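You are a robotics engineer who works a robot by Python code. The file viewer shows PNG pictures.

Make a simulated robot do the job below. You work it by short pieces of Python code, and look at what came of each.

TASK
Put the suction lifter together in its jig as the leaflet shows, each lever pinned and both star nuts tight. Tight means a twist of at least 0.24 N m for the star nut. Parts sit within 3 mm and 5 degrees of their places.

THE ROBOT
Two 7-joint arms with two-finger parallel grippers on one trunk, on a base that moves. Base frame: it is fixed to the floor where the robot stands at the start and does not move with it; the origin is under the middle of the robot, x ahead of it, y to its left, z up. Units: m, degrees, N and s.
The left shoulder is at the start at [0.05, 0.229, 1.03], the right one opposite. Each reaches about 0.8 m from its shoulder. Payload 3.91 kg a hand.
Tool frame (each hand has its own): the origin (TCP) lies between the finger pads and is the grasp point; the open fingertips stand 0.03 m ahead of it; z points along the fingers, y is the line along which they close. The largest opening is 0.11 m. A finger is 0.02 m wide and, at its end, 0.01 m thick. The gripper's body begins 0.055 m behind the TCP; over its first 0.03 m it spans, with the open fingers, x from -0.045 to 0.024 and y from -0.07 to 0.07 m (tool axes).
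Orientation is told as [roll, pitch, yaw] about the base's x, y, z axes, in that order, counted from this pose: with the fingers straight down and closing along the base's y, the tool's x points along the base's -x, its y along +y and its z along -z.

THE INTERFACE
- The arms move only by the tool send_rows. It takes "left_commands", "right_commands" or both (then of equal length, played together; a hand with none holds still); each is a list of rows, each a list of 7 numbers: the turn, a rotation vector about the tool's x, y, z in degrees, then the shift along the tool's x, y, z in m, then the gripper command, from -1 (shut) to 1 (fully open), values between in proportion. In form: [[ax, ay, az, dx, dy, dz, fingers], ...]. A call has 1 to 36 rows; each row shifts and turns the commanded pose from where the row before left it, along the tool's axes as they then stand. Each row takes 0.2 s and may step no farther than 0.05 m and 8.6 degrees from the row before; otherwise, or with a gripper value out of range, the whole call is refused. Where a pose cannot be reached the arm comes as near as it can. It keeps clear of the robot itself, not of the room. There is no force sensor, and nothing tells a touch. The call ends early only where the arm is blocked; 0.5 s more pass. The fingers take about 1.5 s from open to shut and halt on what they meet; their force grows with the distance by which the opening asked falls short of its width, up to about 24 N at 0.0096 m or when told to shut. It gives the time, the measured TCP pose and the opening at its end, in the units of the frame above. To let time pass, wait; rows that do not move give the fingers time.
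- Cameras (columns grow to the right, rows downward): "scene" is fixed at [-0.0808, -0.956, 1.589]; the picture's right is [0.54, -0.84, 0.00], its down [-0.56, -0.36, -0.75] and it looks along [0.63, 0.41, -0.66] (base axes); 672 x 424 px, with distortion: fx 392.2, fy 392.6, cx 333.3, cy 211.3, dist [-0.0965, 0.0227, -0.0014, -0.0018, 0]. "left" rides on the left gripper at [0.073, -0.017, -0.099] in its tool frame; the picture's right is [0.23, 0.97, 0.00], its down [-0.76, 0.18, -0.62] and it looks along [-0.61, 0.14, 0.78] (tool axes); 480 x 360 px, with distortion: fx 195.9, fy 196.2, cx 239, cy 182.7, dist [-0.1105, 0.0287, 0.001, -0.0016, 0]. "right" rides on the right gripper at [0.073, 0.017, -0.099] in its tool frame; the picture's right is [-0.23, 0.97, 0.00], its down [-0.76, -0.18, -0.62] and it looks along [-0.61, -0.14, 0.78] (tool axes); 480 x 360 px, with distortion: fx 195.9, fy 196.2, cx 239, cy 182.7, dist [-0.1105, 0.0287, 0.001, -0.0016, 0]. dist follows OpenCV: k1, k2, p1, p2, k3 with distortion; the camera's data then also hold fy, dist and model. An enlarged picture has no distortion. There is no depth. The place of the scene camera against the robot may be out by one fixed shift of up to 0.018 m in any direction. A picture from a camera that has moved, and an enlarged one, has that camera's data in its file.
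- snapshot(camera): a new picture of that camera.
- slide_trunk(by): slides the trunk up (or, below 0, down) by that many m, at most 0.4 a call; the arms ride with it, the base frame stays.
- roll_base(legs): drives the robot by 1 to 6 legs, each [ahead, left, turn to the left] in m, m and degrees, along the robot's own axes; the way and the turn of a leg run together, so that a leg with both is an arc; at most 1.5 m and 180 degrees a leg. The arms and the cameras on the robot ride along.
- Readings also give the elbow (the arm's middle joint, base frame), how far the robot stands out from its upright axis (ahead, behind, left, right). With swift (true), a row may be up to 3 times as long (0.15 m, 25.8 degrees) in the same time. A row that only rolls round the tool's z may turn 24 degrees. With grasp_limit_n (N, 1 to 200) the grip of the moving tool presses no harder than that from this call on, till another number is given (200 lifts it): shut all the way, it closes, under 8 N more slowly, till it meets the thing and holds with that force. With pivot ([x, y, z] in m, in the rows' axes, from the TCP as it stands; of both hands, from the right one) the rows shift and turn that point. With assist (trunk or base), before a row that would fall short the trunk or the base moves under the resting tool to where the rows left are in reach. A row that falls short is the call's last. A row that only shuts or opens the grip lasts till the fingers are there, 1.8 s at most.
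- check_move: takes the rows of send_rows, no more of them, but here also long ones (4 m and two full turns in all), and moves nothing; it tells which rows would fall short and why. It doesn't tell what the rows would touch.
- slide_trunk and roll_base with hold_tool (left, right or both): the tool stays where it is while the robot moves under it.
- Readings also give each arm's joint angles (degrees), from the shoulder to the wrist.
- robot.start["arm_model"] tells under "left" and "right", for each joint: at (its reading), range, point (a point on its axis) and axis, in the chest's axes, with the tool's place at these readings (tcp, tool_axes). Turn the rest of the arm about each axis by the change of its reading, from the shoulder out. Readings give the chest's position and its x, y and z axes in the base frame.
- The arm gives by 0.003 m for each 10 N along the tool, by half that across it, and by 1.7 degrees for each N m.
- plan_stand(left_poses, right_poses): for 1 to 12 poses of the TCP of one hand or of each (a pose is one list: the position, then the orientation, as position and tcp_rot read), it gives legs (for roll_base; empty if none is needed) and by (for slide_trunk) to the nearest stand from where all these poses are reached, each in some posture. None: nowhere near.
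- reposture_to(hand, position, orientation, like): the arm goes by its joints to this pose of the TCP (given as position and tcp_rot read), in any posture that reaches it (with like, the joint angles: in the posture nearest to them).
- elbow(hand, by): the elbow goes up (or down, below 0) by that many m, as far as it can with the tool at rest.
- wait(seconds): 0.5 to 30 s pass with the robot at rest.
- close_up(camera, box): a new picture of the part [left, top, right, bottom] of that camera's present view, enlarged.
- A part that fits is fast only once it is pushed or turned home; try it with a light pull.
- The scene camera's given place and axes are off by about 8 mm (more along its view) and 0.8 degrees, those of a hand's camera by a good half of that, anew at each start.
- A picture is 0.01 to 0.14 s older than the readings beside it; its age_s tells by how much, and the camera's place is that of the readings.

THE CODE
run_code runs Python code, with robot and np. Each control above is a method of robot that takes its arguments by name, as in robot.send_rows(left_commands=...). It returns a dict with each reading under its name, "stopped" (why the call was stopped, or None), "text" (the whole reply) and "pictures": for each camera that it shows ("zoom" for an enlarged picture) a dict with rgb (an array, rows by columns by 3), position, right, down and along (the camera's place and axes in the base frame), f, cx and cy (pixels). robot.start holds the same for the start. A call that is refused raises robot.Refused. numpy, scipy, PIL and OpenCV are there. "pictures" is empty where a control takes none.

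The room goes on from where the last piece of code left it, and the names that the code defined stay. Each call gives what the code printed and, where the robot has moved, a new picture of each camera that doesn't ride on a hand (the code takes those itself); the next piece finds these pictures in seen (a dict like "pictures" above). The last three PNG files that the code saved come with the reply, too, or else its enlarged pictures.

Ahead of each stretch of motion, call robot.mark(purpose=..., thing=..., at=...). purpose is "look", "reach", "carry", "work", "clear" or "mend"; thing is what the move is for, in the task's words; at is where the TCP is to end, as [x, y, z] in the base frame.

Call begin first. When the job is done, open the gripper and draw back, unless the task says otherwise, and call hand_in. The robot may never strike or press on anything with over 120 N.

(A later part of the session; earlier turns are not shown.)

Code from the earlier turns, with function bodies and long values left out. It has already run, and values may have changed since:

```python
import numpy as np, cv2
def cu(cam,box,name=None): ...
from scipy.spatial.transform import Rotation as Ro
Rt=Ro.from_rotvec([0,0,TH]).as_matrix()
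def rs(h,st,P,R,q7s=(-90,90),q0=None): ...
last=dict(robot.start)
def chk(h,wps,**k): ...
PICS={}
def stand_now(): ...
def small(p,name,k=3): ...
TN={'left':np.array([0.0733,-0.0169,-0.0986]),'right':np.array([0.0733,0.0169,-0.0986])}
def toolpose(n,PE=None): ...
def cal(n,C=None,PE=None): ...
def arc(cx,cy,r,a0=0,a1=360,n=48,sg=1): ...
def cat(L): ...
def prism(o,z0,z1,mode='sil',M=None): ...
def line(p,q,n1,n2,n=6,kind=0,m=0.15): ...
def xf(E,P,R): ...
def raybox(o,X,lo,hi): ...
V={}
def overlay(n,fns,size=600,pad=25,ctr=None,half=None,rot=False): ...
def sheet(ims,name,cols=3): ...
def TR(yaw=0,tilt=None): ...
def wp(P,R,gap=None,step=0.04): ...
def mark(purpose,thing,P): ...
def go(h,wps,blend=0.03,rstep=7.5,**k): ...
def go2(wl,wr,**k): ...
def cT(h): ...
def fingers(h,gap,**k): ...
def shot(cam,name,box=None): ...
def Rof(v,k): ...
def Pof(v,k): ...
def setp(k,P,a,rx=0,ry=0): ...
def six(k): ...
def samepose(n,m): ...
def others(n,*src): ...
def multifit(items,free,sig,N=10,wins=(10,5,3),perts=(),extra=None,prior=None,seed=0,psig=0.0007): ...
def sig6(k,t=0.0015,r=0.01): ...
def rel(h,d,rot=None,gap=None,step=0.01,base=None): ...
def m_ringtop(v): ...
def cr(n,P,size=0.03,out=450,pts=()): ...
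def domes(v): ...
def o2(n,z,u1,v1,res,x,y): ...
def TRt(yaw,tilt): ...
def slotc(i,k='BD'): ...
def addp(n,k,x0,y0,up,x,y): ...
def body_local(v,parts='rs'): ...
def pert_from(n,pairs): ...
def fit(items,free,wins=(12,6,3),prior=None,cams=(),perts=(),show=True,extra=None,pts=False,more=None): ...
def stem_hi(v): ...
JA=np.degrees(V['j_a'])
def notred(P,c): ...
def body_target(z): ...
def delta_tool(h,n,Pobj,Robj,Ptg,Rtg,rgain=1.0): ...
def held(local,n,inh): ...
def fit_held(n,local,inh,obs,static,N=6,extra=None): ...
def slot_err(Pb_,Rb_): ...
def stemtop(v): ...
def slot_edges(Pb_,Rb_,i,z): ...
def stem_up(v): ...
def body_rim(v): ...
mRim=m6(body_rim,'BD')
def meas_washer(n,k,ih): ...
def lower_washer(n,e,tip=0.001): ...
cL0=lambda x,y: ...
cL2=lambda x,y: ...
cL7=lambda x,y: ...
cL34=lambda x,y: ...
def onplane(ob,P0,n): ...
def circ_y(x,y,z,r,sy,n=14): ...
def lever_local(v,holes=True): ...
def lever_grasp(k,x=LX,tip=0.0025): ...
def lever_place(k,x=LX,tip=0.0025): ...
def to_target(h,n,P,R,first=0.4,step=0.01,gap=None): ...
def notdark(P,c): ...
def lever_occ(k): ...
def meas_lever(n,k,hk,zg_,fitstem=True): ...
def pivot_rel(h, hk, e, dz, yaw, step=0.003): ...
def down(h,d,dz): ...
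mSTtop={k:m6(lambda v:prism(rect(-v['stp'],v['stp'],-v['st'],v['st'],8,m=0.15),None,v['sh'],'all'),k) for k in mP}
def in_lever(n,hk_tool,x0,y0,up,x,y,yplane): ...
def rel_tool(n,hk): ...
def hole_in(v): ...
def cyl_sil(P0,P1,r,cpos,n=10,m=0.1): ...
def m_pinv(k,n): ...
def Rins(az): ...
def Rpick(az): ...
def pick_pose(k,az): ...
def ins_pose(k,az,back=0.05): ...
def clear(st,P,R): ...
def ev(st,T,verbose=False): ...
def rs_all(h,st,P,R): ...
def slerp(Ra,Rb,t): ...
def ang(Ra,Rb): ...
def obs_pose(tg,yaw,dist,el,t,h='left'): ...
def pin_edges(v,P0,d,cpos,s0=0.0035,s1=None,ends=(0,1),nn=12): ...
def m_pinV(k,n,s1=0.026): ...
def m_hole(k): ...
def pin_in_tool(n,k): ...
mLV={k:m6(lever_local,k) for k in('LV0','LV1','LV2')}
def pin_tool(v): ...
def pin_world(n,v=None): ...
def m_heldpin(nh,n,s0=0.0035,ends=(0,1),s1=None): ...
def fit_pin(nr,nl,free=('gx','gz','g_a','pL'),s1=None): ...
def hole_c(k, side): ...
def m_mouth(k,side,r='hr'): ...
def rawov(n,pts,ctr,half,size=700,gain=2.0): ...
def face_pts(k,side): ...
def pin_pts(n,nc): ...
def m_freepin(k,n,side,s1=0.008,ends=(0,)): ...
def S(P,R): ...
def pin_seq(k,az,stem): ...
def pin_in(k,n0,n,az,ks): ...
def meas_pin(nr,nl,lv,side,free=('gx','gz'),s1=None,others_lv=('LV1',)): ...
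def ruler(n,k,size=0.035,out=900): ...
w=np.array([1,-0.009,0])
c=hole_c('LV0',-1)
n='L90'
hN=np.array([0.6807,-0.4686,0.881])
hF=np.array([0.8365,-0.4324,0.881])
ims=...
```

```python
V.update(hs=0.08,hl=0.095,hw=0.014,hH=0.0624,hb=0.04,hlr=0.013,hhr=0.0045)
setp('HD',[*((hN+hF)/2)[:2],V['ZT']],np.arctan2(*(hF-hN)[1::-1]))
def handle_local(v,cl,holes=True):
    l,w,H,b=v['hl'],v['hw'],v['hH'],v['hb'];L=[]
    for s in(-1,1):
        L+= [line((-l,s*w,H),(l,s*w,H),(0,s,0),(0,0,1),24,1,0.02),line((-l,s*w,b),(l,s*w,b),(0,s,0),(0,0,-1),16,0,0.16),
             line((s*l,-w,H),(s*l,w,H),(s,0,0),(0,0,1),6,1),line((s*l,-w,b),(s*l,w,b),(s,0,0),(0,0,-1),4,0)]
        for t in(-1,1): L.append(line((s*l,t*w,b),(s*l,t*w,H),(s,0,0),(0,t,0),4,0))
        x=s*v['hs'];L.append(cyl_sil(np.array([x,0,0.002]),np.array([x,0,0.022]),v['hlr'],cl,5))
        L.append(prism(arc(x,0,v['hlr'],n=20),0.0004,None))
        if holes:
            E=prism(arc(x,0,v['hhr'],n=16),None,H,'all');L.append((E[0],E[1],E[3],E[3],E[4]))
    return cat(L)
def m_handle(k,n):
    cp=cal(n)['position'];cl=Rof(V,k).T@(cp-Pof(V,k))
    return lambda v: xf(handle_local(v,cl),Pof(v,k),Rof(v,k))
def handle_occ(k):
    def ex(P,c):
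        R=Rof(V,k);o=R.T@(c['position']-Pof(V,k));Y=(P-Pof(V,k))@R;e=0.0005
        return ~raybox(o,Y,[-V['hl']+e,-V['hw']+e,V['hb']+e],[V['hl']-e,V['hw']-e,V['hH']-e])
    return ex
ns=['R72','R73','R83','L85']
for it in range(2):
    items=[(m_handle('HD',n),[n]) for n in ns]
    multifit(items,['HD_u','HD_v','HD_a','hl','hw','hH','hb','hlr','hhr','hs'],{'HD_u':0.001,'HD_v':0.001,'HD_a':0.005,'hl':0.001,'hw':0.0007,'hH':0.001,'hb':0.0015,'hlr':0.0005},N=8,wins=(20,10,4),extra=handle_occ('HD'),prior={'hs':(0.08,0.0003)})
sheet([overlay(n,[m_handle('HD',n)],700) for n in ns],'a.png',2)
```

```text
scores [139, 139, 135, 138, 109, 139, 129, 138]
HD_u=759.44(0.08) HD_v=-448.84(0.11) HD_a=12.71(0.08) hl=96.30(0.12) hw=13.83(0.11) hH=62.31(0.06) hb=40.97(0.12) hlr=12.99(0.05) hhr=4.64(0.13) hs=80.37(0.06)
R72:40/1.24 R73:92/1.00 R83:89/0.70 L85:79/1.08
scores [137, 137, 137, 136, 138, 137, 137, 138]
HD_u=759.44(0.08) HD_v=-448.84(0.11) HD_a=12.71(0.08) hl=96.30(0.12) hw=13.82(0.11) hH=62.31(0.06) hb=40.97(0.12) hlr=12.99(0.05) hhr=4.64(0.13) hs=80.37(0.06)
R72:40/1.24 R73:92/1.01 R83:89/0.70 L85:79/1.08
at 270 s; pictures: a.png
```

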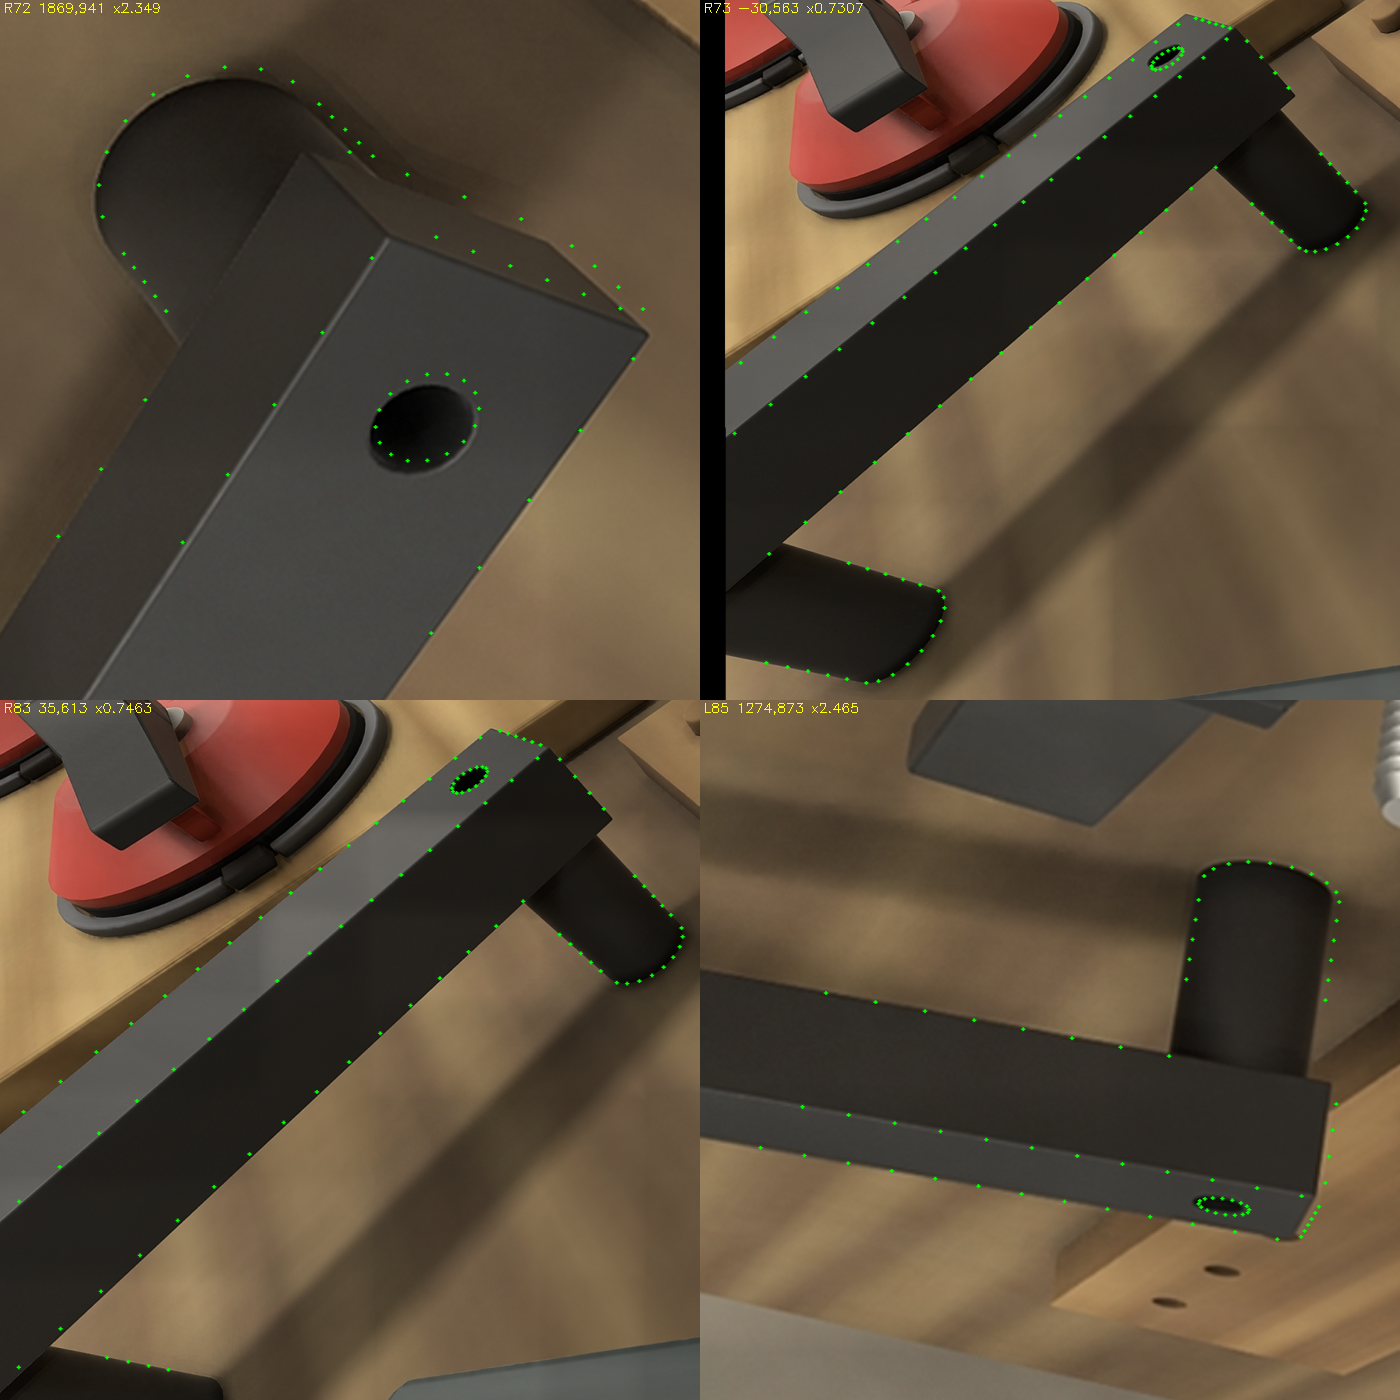

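```python
V.update(SN_u=0.76,SN_v=-0.159,SF_u=0.7617,SF_v=0.001,sr=0.0038,stz=0.9385,ste=0.0028)
def m_stud(k,n,z0=0.872,z1=0.922,top=True):
    cp=cal(n)['position']
    def f(v):
        u,w=v[k+'_u'],v[k+'_v'];L=[cyl_sil(np.array([u,w,z0]),np.array([u,w,z1]),v['sr'],cp,12,0.02)]
        if top:
            E=prism(arc(u,w,v['ste'],n=16),None,v['stz'],'all');L.append((E[0],E[1],E[3],E[3],E[4]))
        return cat(L)
    return f
pairs=[('SN','L85'),('SN','R72'),('SN','L72'),('SN','L63'),('SF','L72'),('SF','L63'),('SF','L71'),('SN','R53')]
multifit([(m_ringtop,['R53']),(mRim,['R53'])],[],{},N=8,perts=['R53'],psig=0.001)
pairs.remove(('SN','L63'))
items=[(m_stud(k,n),[n]) for k,n in pairs]
multifit(items,['SN_u','SN_v','SF_u','SF_v','sr','stz','ste'],{'SN_u':0.0005,'SN_v':0.0007,'SF_u':0.0005,'SF_v':0.0007,'stz':0.0007},N=8,wins=(10,5,3))
sheet([overlay(n,[f],450) for f,(n,) in items],'a.png',4)
print(np.hypot(V['SF_u']-V['SN_u'],V['SF_v']-V['SN_v']),np.degrees(np.arctan2(V['SF_v']-V['SN_v'],V['SF_u']-V['SN_u'])))
```

```text
scores [76, 76, 76, 76, 77, 29, 76, 76]
{'R53': [0.8, -0.6, 0.0]}
R53:92/0.66 R53:31/0.79
scores [200, 200, 200, 200, 200, 200, 200, 200]
SN_u=759.99(0.03) SN_v=-159.21(0.04) SF_u=761.86(0.06) SF_v=0.90(0.11) sr=3.76(0.03) stz=938.63(0.06) ste=2.96(0.03)
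L85:39/0.36 R72:40/0.12 L72:40/0.32 L72:40/0.11 L63:30/0.19 L71:2/0.62 R53:39/0.30
0.16011864256182248 89.33025746446799
at 270 s; pictures: a.png
```

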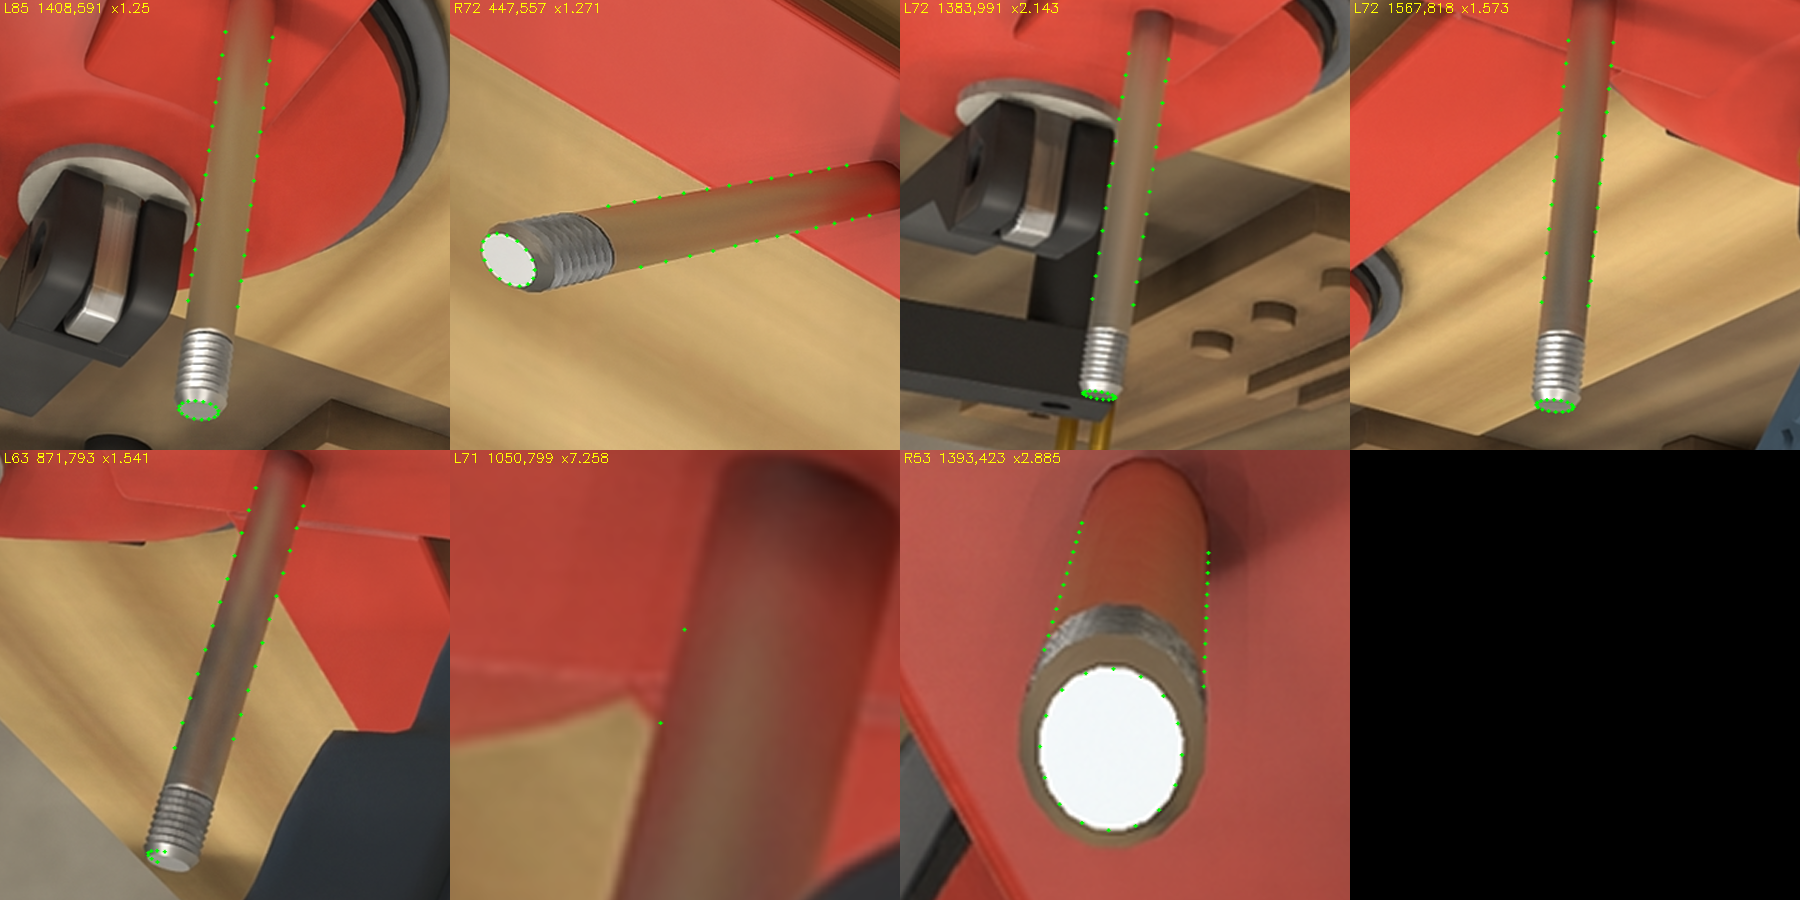

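```python
V['hs']=0.08;V['HD_u']=0.7588;V['HD_v']=-0.4492
HZ=0.0694   # TCP above the legs' feet
Ph=Pof(V,'HD')+[0,0,HZ];Rh=TR(np.degrees(V['HD_a'])-180)
SC=np.array([(V['SN_u']+V['SF_u'])/2,(V['SN_v']+V['SF_v'])/2,0]);SA=89.33
Rs=TR(SA-180);Ps=SC+[0,0,V['stz']+0.005+HZ]
Pc,Rc=cT('right')
wr=[wp(Pc+[-0.008,0,0.002],Rc,None,0.008),wp(Pc+[-0.012,-0.03,0.06],Rc,0.01,0.03),wp([0.74,-0.37,0.985],TRt(-85,5),0.04),wp(Ph+[0,0,0.06],Rh,0.05),wp(Ph+[0,0,0.04],Rh,0.05,0.02)]
print(chk('right',wr+[wp(Ph,Rh),wp(Ph+[0,0,0.1],Rh),wp([0.77,-0.25,1.03],TR(-115))])[:200])
for Pk,Rk in((Ph,Rh),(Ps,Rs),(Ps-[0,0,0.078],Rs)):
    q,e,m,E=rs('right',stand_now(),Rt@Pk,Rt@Rk,q0=last['right_joint angles']);print(q.round(0),round(e,4),round(m),E.round(2))
for yaw,t,Pcam in((305,50,[0.575,0.20,1.03]),(300,50,[0.59,0.215,1.03]),(310,50,[0.555,0.18,1.03])):
    Ro_=TRt(yaw,t);Po=np.array(Pcam)-Ro_@TN['left']
    q,e,m,E=rs('left',stand_now(),Rt@Po,Rt@Ro_,q0=last['left_joint angles']);print(Po.round(3),q.round(0),round(e,4),round(m),E.round(2),chk('left',[wp(Po,Ro_)])[:100])
```

```text
every row is in reach
[103.  84. -93. 130. -82.  97.  57.] 0.0 14 [ 0.64 -0.72  1.04]
[ 123.    7. -105.   75.  -56.   90.   -4.] 0.0 25 [ 0.72 -0.38  1.19]
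[ 113.    9. -104.   81.  -66.   85.    2.] 0.0 30 [ 0.75 -0.38  1.15]
[0.659 0.109 1.023] [107.  71. -89. 104. -46.  68. 135.] 0.0 37 [0.29 0.27 1.07] every row is in reach
[0.666 0.117 1.023] [106.  68. -89.  99. -43.  72. 128.] 0.0 43 [0.3  0.27 1.07] every row is in reach
[0.647 0.097 1.023] [109.  74. -91. 111. -49.  63. 143.] 0.0 29 [0.27 0.27 1.06] every row is in reach
at 270 s; pictures: scene
```

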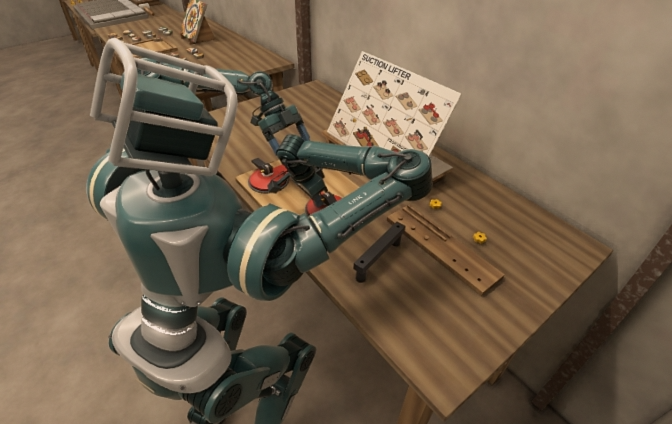

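```python
mark('clear','pin',Pc+[-0.012,-0.03,0.06])
go('right',wr[:2])
shot('left','L91');n='L91'
multifit([(m_ringtop,[n]),(mRim,[n])],[],{},N=8,perts=[n],psig=0.001)
Ro_=TRt(305,50);Po=np.array([0.565,0.215,1.03])-Ro_@TN['left']
wl=[wp(Po,Ro_,0.09,0.02)]
mark('reach','handle',Ph)
go2(wl,wr[2:])
shot('right','R92');shot('left','L92');small(PICS['R92'],'a.png');small(PICS['L92'],'b.png')
n='R92'
multifit([(m_handle('HD',n),[n])],['HD_u','HD_v','HD_a'],{'HD_u':0.001,'HD_v':0.001,'HD_a':0.005},N=8,wins=(20,10,4),extra=handle_occ('HD'))
sheet([overlay(n,[m_handle('HD',n)],800),ruler('L91','P0',0.035,800)],'c.png')
```

```text
right T [ 0.7087 -0.2536  0.9594] [  0.4 -20.   -1. ] gap 0.0103 | read-cmd mm [ 0.2 -1.3 -0.4] [ 0.38 -0.01 -0.33] q [116.5, 39.3, -91.8, 131.6, -82.9, 95.9, -65.3]
t 271.7 stand (np.float64(0.3359), np.float64(-0.2694), np.float64(22.9), -0.0008) stopped None
scores [82, 82, 82, 82, 82, 82, 82, 82]
{'L91': [-0.2, 0.9, 0.2]}
L91:91/0.64 L91:37/0.36
left T [0.6482 0.1233 1.0241] [  0.2 -49.9 -54.6] gap 0.0903 | read-cmd mm [-1.  -0.9  1.3] [ 0.16 -0.05  0.55] q [134.7, 70.6, -121.9, 104.8, -36.0, 63.4, 126.7]
right T [ 0.7587 -0.4505  0.9277] [  -0.2   -0.2 -167.6] gap 0.05 | read-cmd mm [-0.1 -1.3 -0.3] [ 0.15  0.24 -0.31] q [119.8, 83.2, -102.1, 128.5, -75.9, 101.4, 56.9]
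t 277.1 stand (np.float64(0.3359), np.float64(-0.2694), np.float64(22.9), -0.0007) stopped None
scores [44, 44, 44, 42, 42, 41, 42, 42]
HD_u=758.98(0.07) HD_v=-449.96(0.05) HD_a=13.28(0.04)
R92:78/0.76
at 277 s; pictures: scene, a.png, b.png, c.png
```

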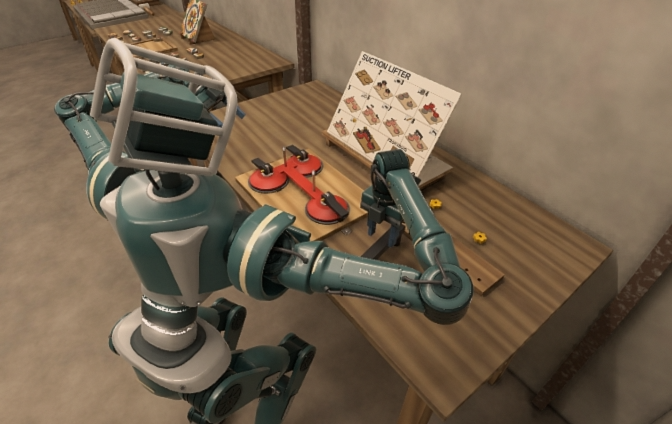

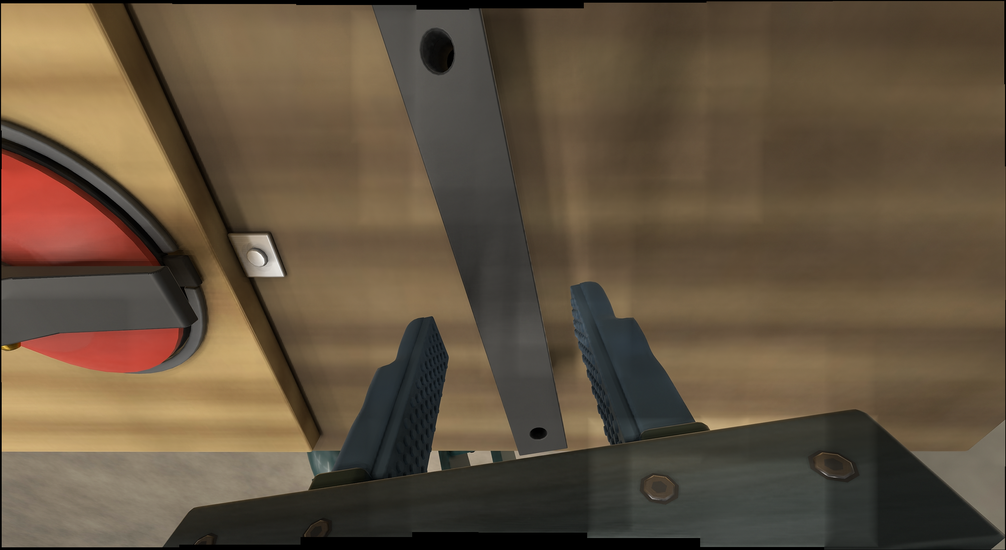

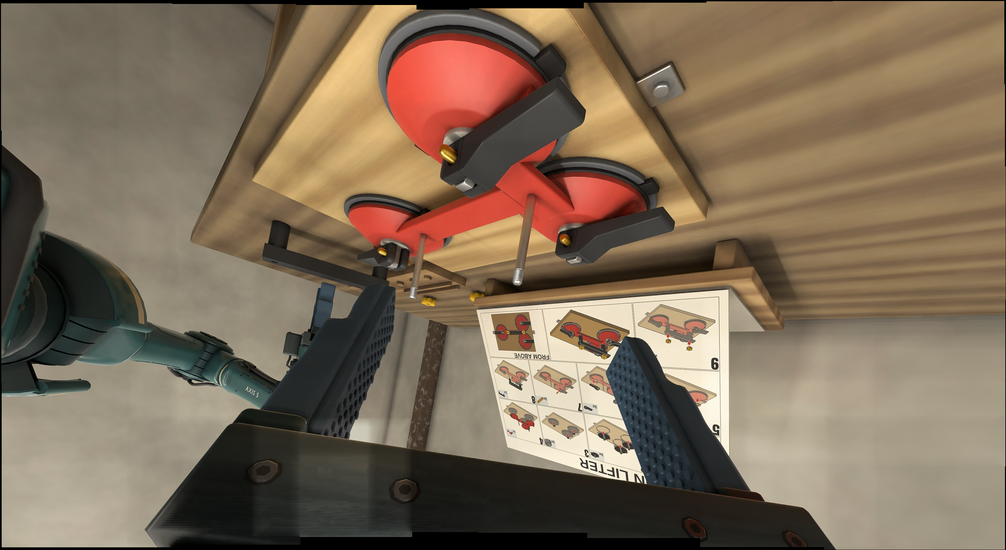

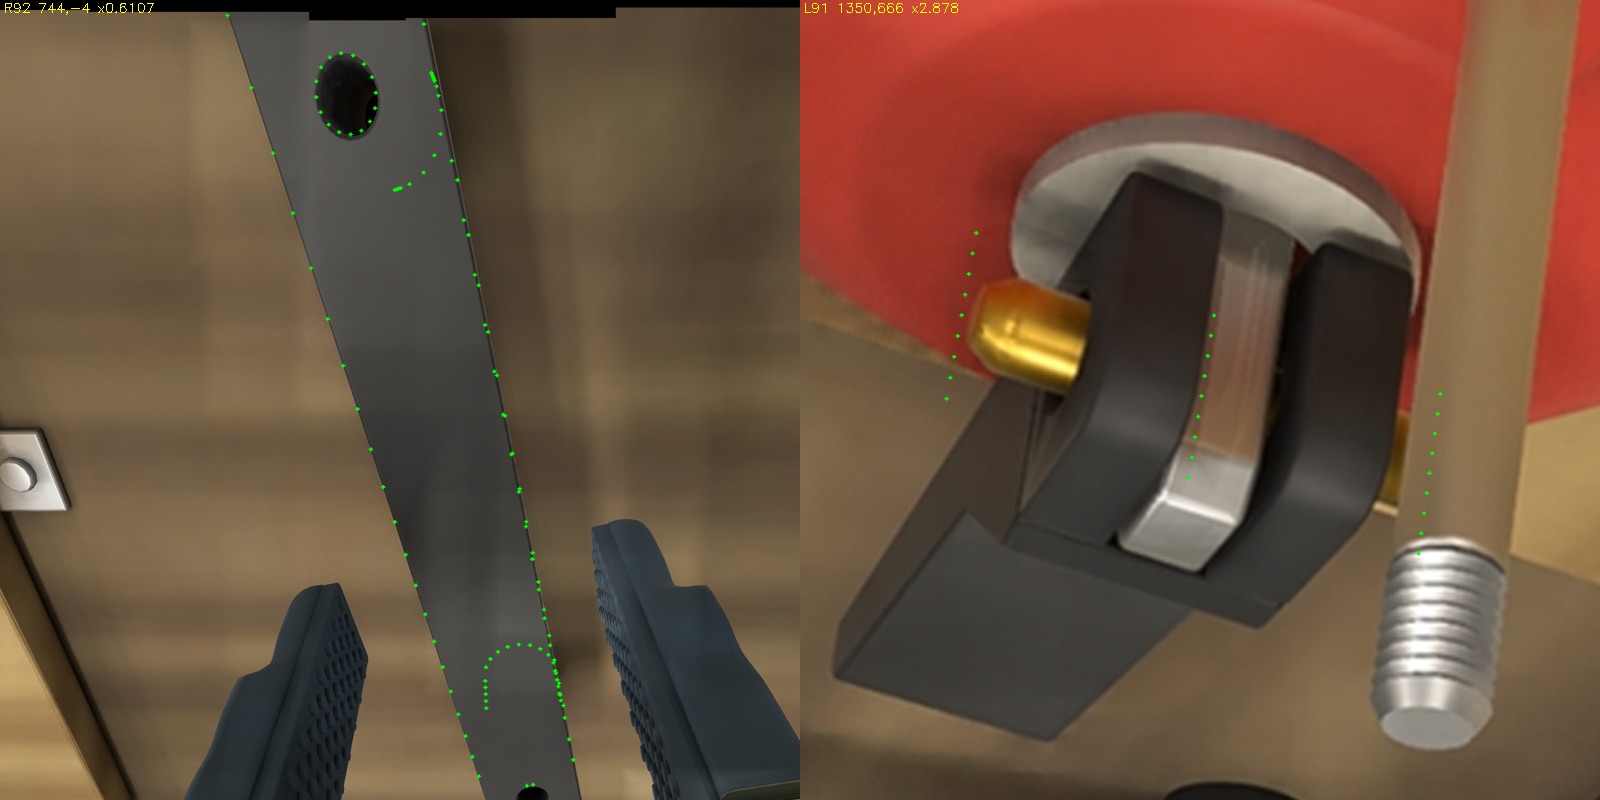

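```python
V['hhr']=0.0048
Ph=Pof(V,'HD')+[0,0,HZ];Rh=TR(np.degrees(V['HD_a'])-180)
go('right',to_target('right','R92',Ph,Rh,gap=0.042,step=0.012))
n='R93';shot('right',n)
setp('HE',Pof(V,'HD'),V['HD_a'])
multifit([(m_handle('HD',n),[n])],[],{},N=8,wins=(16,8,3),extra=handle_occ('HD'),perts=[n],psig=0.001)
P,R=toolpose(n);print(R.T@(Pof(V,'HD')-P)*1000,np.degrees(Ro.from_matrix(R@Rh.T).as_rotvec()))
sheet([overlay(n,[m_handle('HD',n)],800)],'a.png')
```

```text
right [  0.6   0.7 -40.1] [-0.09 -0.09  0.92]
right T [ 0.7581 -0.4506  0.8864] [  -0.3   -0.3 -166.6] gap 0.042 | read-cmd mm [-1.3 -2.2 -1.5] [ 0.31  0.45 -0.23] q [114.4, 84.8, -104.9, 130.5, -81.9, 95.7, 55.3]
t 278.4 stand (np.float64(0.3359), np.float64(-0.2694), np.float64(22.9), -0.0007) stopped None
scores [34, 34, 34, 34, 32, 31, 32, 34]
{'R93': [0.8, 0.7, 0.3]}
R93:57/0.77
[-0.07620909 -0.20534207 67.56586769] [0.17830392 0.06578042 0.15108568]
at 278 s; pictures: scene, a.png
```

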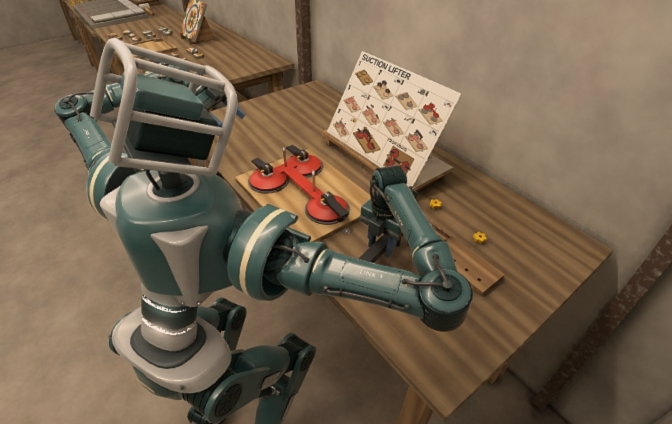

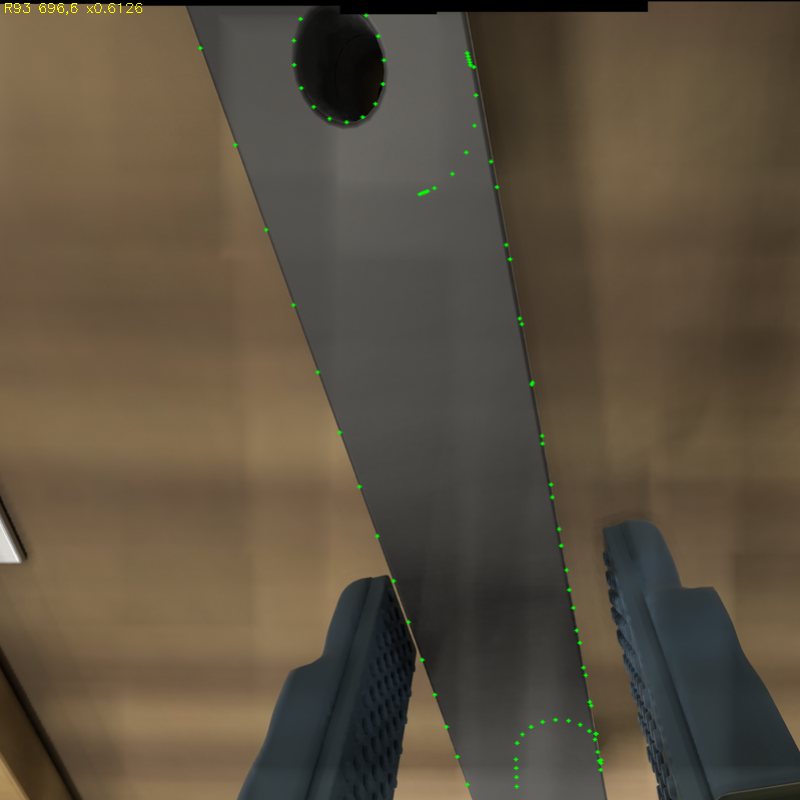

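```python
fingers('right',0)
HZ=0.0676
Ps=SC+[0,0,V['stz']+0.005+HZ];o=np.array([0,-0.0015,0.0])
mark('carry','handle',SC+[0,0,0.8654+HZ])
Pc,Rc=cT('right')
wr=[wp(Pc+[0,0,0.05],Rc,None,0.025),wp([0.762,-0.38,1.005],TR(-145)),wp([0.762,-0.2,1.035],TR(-97)),wp(Ps+[0,-0.008,0.016]-o,Rs,None,0.03),wp(Ps-o,Rs,None,0.008)]
print(last['right_finger_gap'],chk('right',wr)[:200])
assert last['right_finger_gap']>0.02
go('right',wr)
shot('right','R94');shot('left','L94');small(PICS['R94'],'a.png');small(PICS['L94'],'b.png')
```

```text
right T [ 0.7579 -0.4507  0.8863] [   0.     0.2 -166.6] gap 0.0279 | read-cmd mm [-1.6 -2.3 -1.6] [ 0.14 -0.11 -0.23] q [114.4, 84.8, -104.8, 130.8, -82.3, 95.7, 55.6]
t 279.1 stand (np.float64(0.3359), np.float64(-0.2694), np.float64(22.9), -0.0007) stopped None
0.0279 every row is in reach
right T [ 0.7605 -0.08    1.0127] [  0.1   0.  -90.6] gap 0.0278 | read-cmd mm [-0.4 -2.4  1.5] [-0.   -0.1   0.07] q [115.1, 9.6, -93.3, 76.1, -66.3, 96.8, 0.7]
t 283.7 stand (np.float64(0.3359), np.float64(-0.2694), np.float64(22.9), -0.0016) stopped None
at 284 s; pictures: scene, a.png, b.png
```

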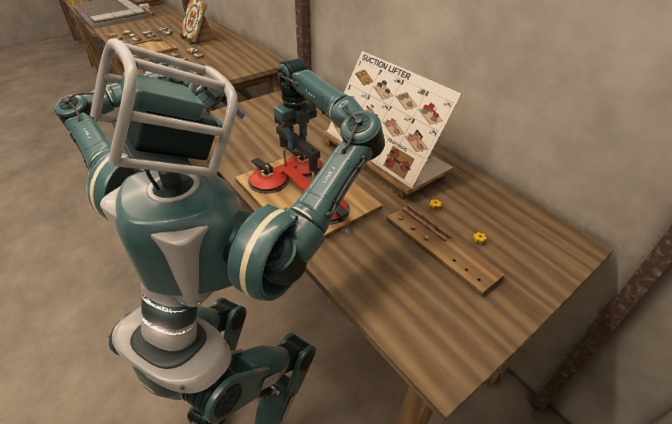

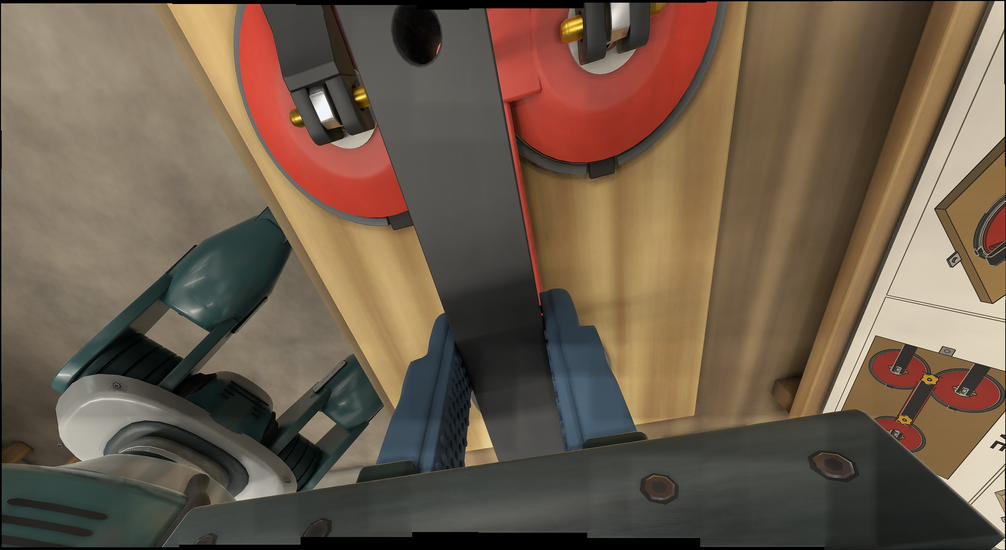

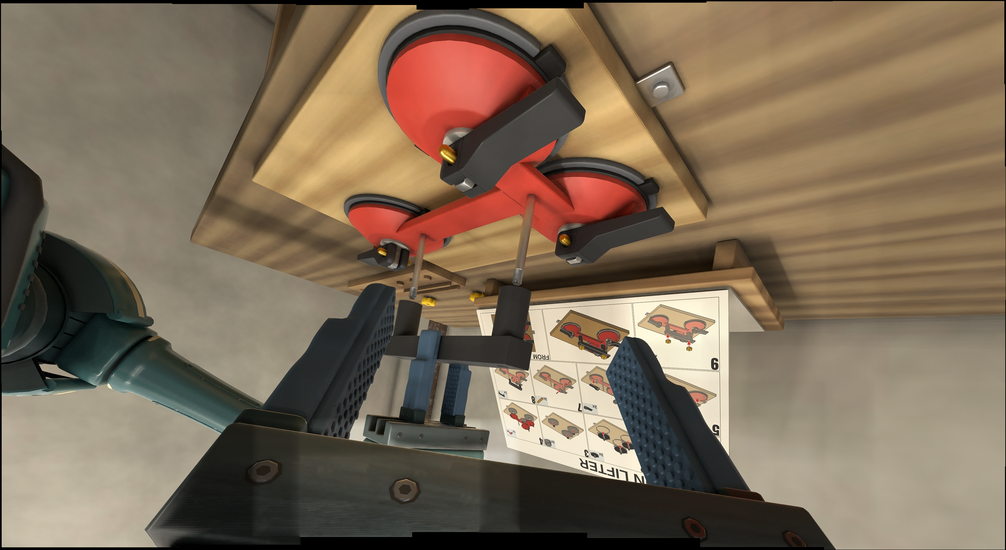

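```python
def meas_handle(nr,nl,z1=0.922,top=False):
    P,R=toolpose(nr);setp('HD',P+R@[0,0,HZ],np.arctan2(R[1,0],R[0,0]))
    PICS[nl].pop('others',None)
    multifit([(m_ringtop,[nr]),(mRim,[nr]),(mSTtop['P1'],[nr]),(mSTtop['P2'],[nr])],[],{},N=10,perts=[nr],psig=0.001,extra=handle_occ('HD'))
    multifit([(m_ringtop,[nl]),(mRim,[nl]),(m_stud('SN',nl,z1=z1,top=top),[nl]),(m_stud('SF',nl,z1=z1,top=top),[nl])],[],{},N=8,perts=[nl],psig=0.001)
    P,R=toolpose(nr);setp('HD',P+R@[0,0,HZ],np.arctan2(R[1,0],R[0,0]))
    others(nl,nr)
    its=[(m_handle('HD',n),[n]) for n in(nr,nl)]
    multifit(its,six('HD'),sig6('HD',0.0006,0.003),N=10,wins=(12,6,3),extra=handle_occ('HD'))
    Rh_=Rof(V,'HD');E={}
    for k,s in(('SN',-1),('SF',1)):
        f=Pof(V,'HD')+Rh_@[s*V['hs'],0,0];E[k]=f-[V[k+'_u'],V[k+'_v'],V['stz']];print(k,'foot - stud top mm',(E[k]*1000).round(2))
    ims=[overlay(nr,[its[0][0]],600)]+[overlay(nl,[its[1][0],m_stud(k,nl,z1=z1,top=top)],600,ctr=[V[k+'_u'],V[k+'_v'],max(V['HD_z'],0.88)+0.008],half=hf) for k,hf in(('SN',110),('SF',150))]
    return E,ims
E,ims=meas_handle('R94','L94');sheet(ims,'a.png')
```

```text
scores [84, 84, 85, 84, 57, 40, 85, 84, 85, 84]
{'R94': [0.7, 0.7, -0.4]}
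R94:73/0.34 R94:31/0.83 R94:32/2.26 R94:20/1.69
scores [164, 163, 163, 164, 166, 166, 164, 164]
{'L94': [-0.2, 1.1, -0.4]}
L94:145/0.83 L94:63/0.63 L94:24/0.04 L94:24/0.54
scores [109, 115, 114, 114, 105, 113, 106, 106, 89, 56]
HD_u=760.95(0.18) HD_v=-79.28(0.07) HD_z=943.52(0.06) HD_a=89.22(0.06) HD_rx=-0.09(0.05) HD_ry=-0.01(0.18)
R94:33/0.58 L94:129/0.42
SN foot - stud top mm [-0.14 -0.06  5.01]
SF foot - stud top mm [ 0.18 -0.18  4.76]
at 284 s; pictures: a.png
```

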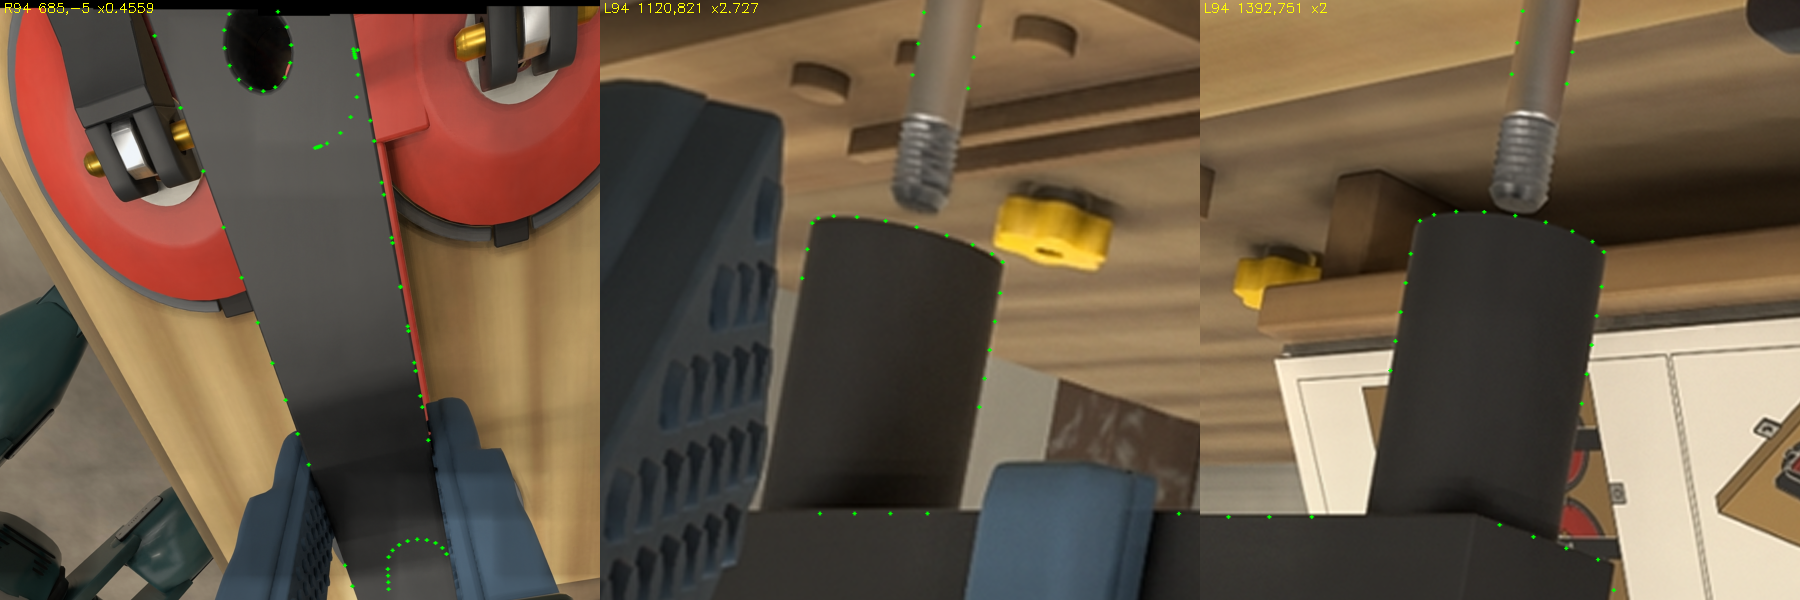

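```python
go('right',[rel('right',[0,0.0001,-0.007],step=0.003),rel('right',[0,0.0001,-0.016],step=0.004)],blend=0.001)
shot('right','R95');shot('left','L95')
E,ims=meas_handle('R95','L95',z1=0.915);sheet(ims,'a.png')
```

```text
right T [ 0.7609 -0.0796  0.9966] [  0.1   0.1 -90.6] gap 0.0278 | read-cmd mm [-0.1 -2.   1.4] [ 0.1  -0.1   0.07] q [113.8, 10.0, -94.0, 77.7, -67.3, 95.1, 1.4]
t 285.1 stand (np.float64(0.3359), np.float64(-0.2694), np.float64(22.9), -0.0016) stopped None
scores [94, 94, 95, 95, 84, 78, 93, 94, 95, 95]
{'R95': [0.6, 0.3, 1.3]}
R95:75/0.60 R95:33/0.77 R95:32/1.33 R95:16/1.78
scores [163, 163, 163, 163, 163, 164, 163, 163]
{'L95': [-0.3, 1.0, -0.3]}
L95:148/0.83 L95:63/0.64 L95:24/0.05 L95:23/0.62
scores [119, 118, 110, 121, 111, 111, 124, 120, 105, 105]
HD_u=761.15(0.17) HD_v=-79.70(0.07) HD_z=928.73(0.06) HD_a=89.17(0.06) HD_rx=-0.07(0.05) HD_ry=-0.29(0.17)
R95:40/0.69 L95:130/0.36
SN foot - stud top mm [-0.01 -0.48 -9.8 ]
SF foot - stud top mm [ 0.44 -0.61 -9.99]
at 285 s; pictures: scene, a.png
```

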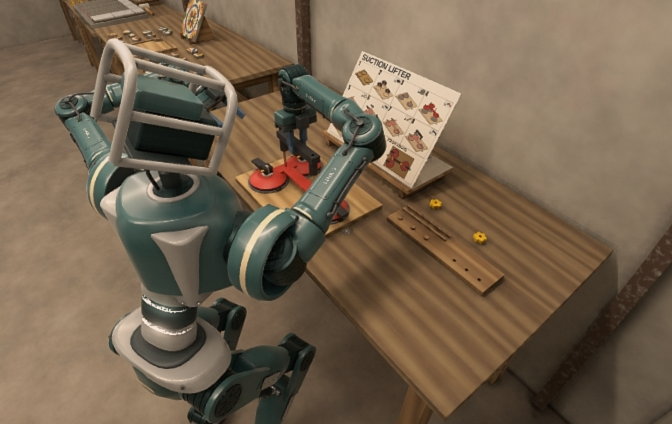

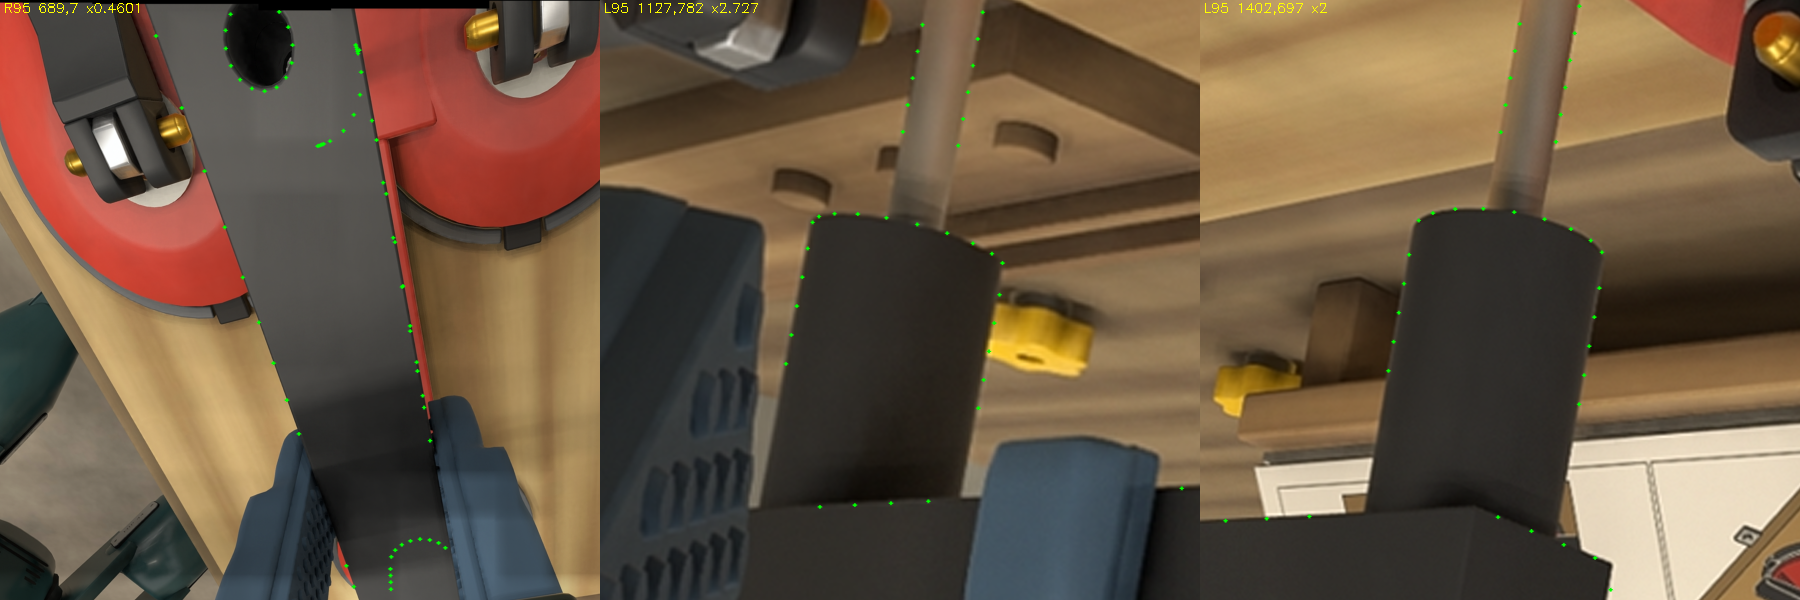

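```python
go('right',[rel('right',[-0.0002,0.0004,-0.012],step=0.006),rel('right',[-0.0002,0.0005,-0.052],step=0.010),rel('right',[-0.0002,0.0005,-0.0605],step=0.004)],blend=0.001)
shot('right','R96');shot('left','L96')
def meas_handle2(nr,nl):
    P,R=toolpose(nr);setp('HD',P+R@[0,0,HZ],np.arctan2(R[1,0],R[0,0]))
    PICS[nl].pop('others',None)
    multifit([(m_ringtop,[nr]),(mRim,[nr])],[],{},N=10,perts=[nr],psig=0.001,extra=handle_occ('HD'))
    multifit([(m_ringtop,[nl]),(mRim,[nl])],[],{},N=8,perts=[nl],psig=0.001,extra=handle_occ('HD'))
    P,R=toolpose(nr);setp('HD',P+R@[0,0,HZ],np.arctan2(R[1,0],R[0,0]));others(nl,nr)
    its=[(m_handle('HD',n),[n]) for n in(nr,nl)]
    multifit(its,six('HD'),sig6('HD',0.0006,0.003),N=10,wins=(12,6,3),extra=handle_occ('HD'))
    return [overlay(nr,[its[0][0]],600)]+[overlay(nl,[its[1][0]],600,ctr=[V[k+'_u'],V[k+'_v'],0.9],half=hf) for k,hf in(('SN',150),('SF',210))]
sheet(meas_handle2('R96','L96'),'a.png')
```

```text
right T [ 0.7601 -0.0787  0.9373] [  0.1   0.  -90.5] gap 0.0278 | read-cmd mm [-0.6 -1.6  2.6] [-0.   -0.1   0.17] q [109.4, 11.0, -98.0, 82.5, -70.7, 88.5, 3.4]
t 287.4 stand (np.float64(0.3359), np.float64(-0.2694), np.float64(22.9), -0.0021) stopped None
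scores [56, 56, 56, 56, 58, 32, 56, 56, 56, 56]
{'R96': [0.2, 0.1, 0.1]}
R96:67/0.53 R96:29/0.97
scores [117, 118, 116, 119, 120, 121, 117, 120]
{'L96': [-0.2, 0.6, -0.7]}
L96:137/0.51 L96:55/0.96
scores [129, 126, 131, 126, 114, 128, 127, 126, 131, 121]
HD_u=760.29(0.15) HD_v=-79.35(0.08) HD_z=868.04(0.06) HD_a=89.31(0.05) HD_rx=-0.14(0.05) HD_ry=-0.30(0.15)
R96:35/0.42 L96:136/0.30
at 287 s; pictures: scene, a.png
```

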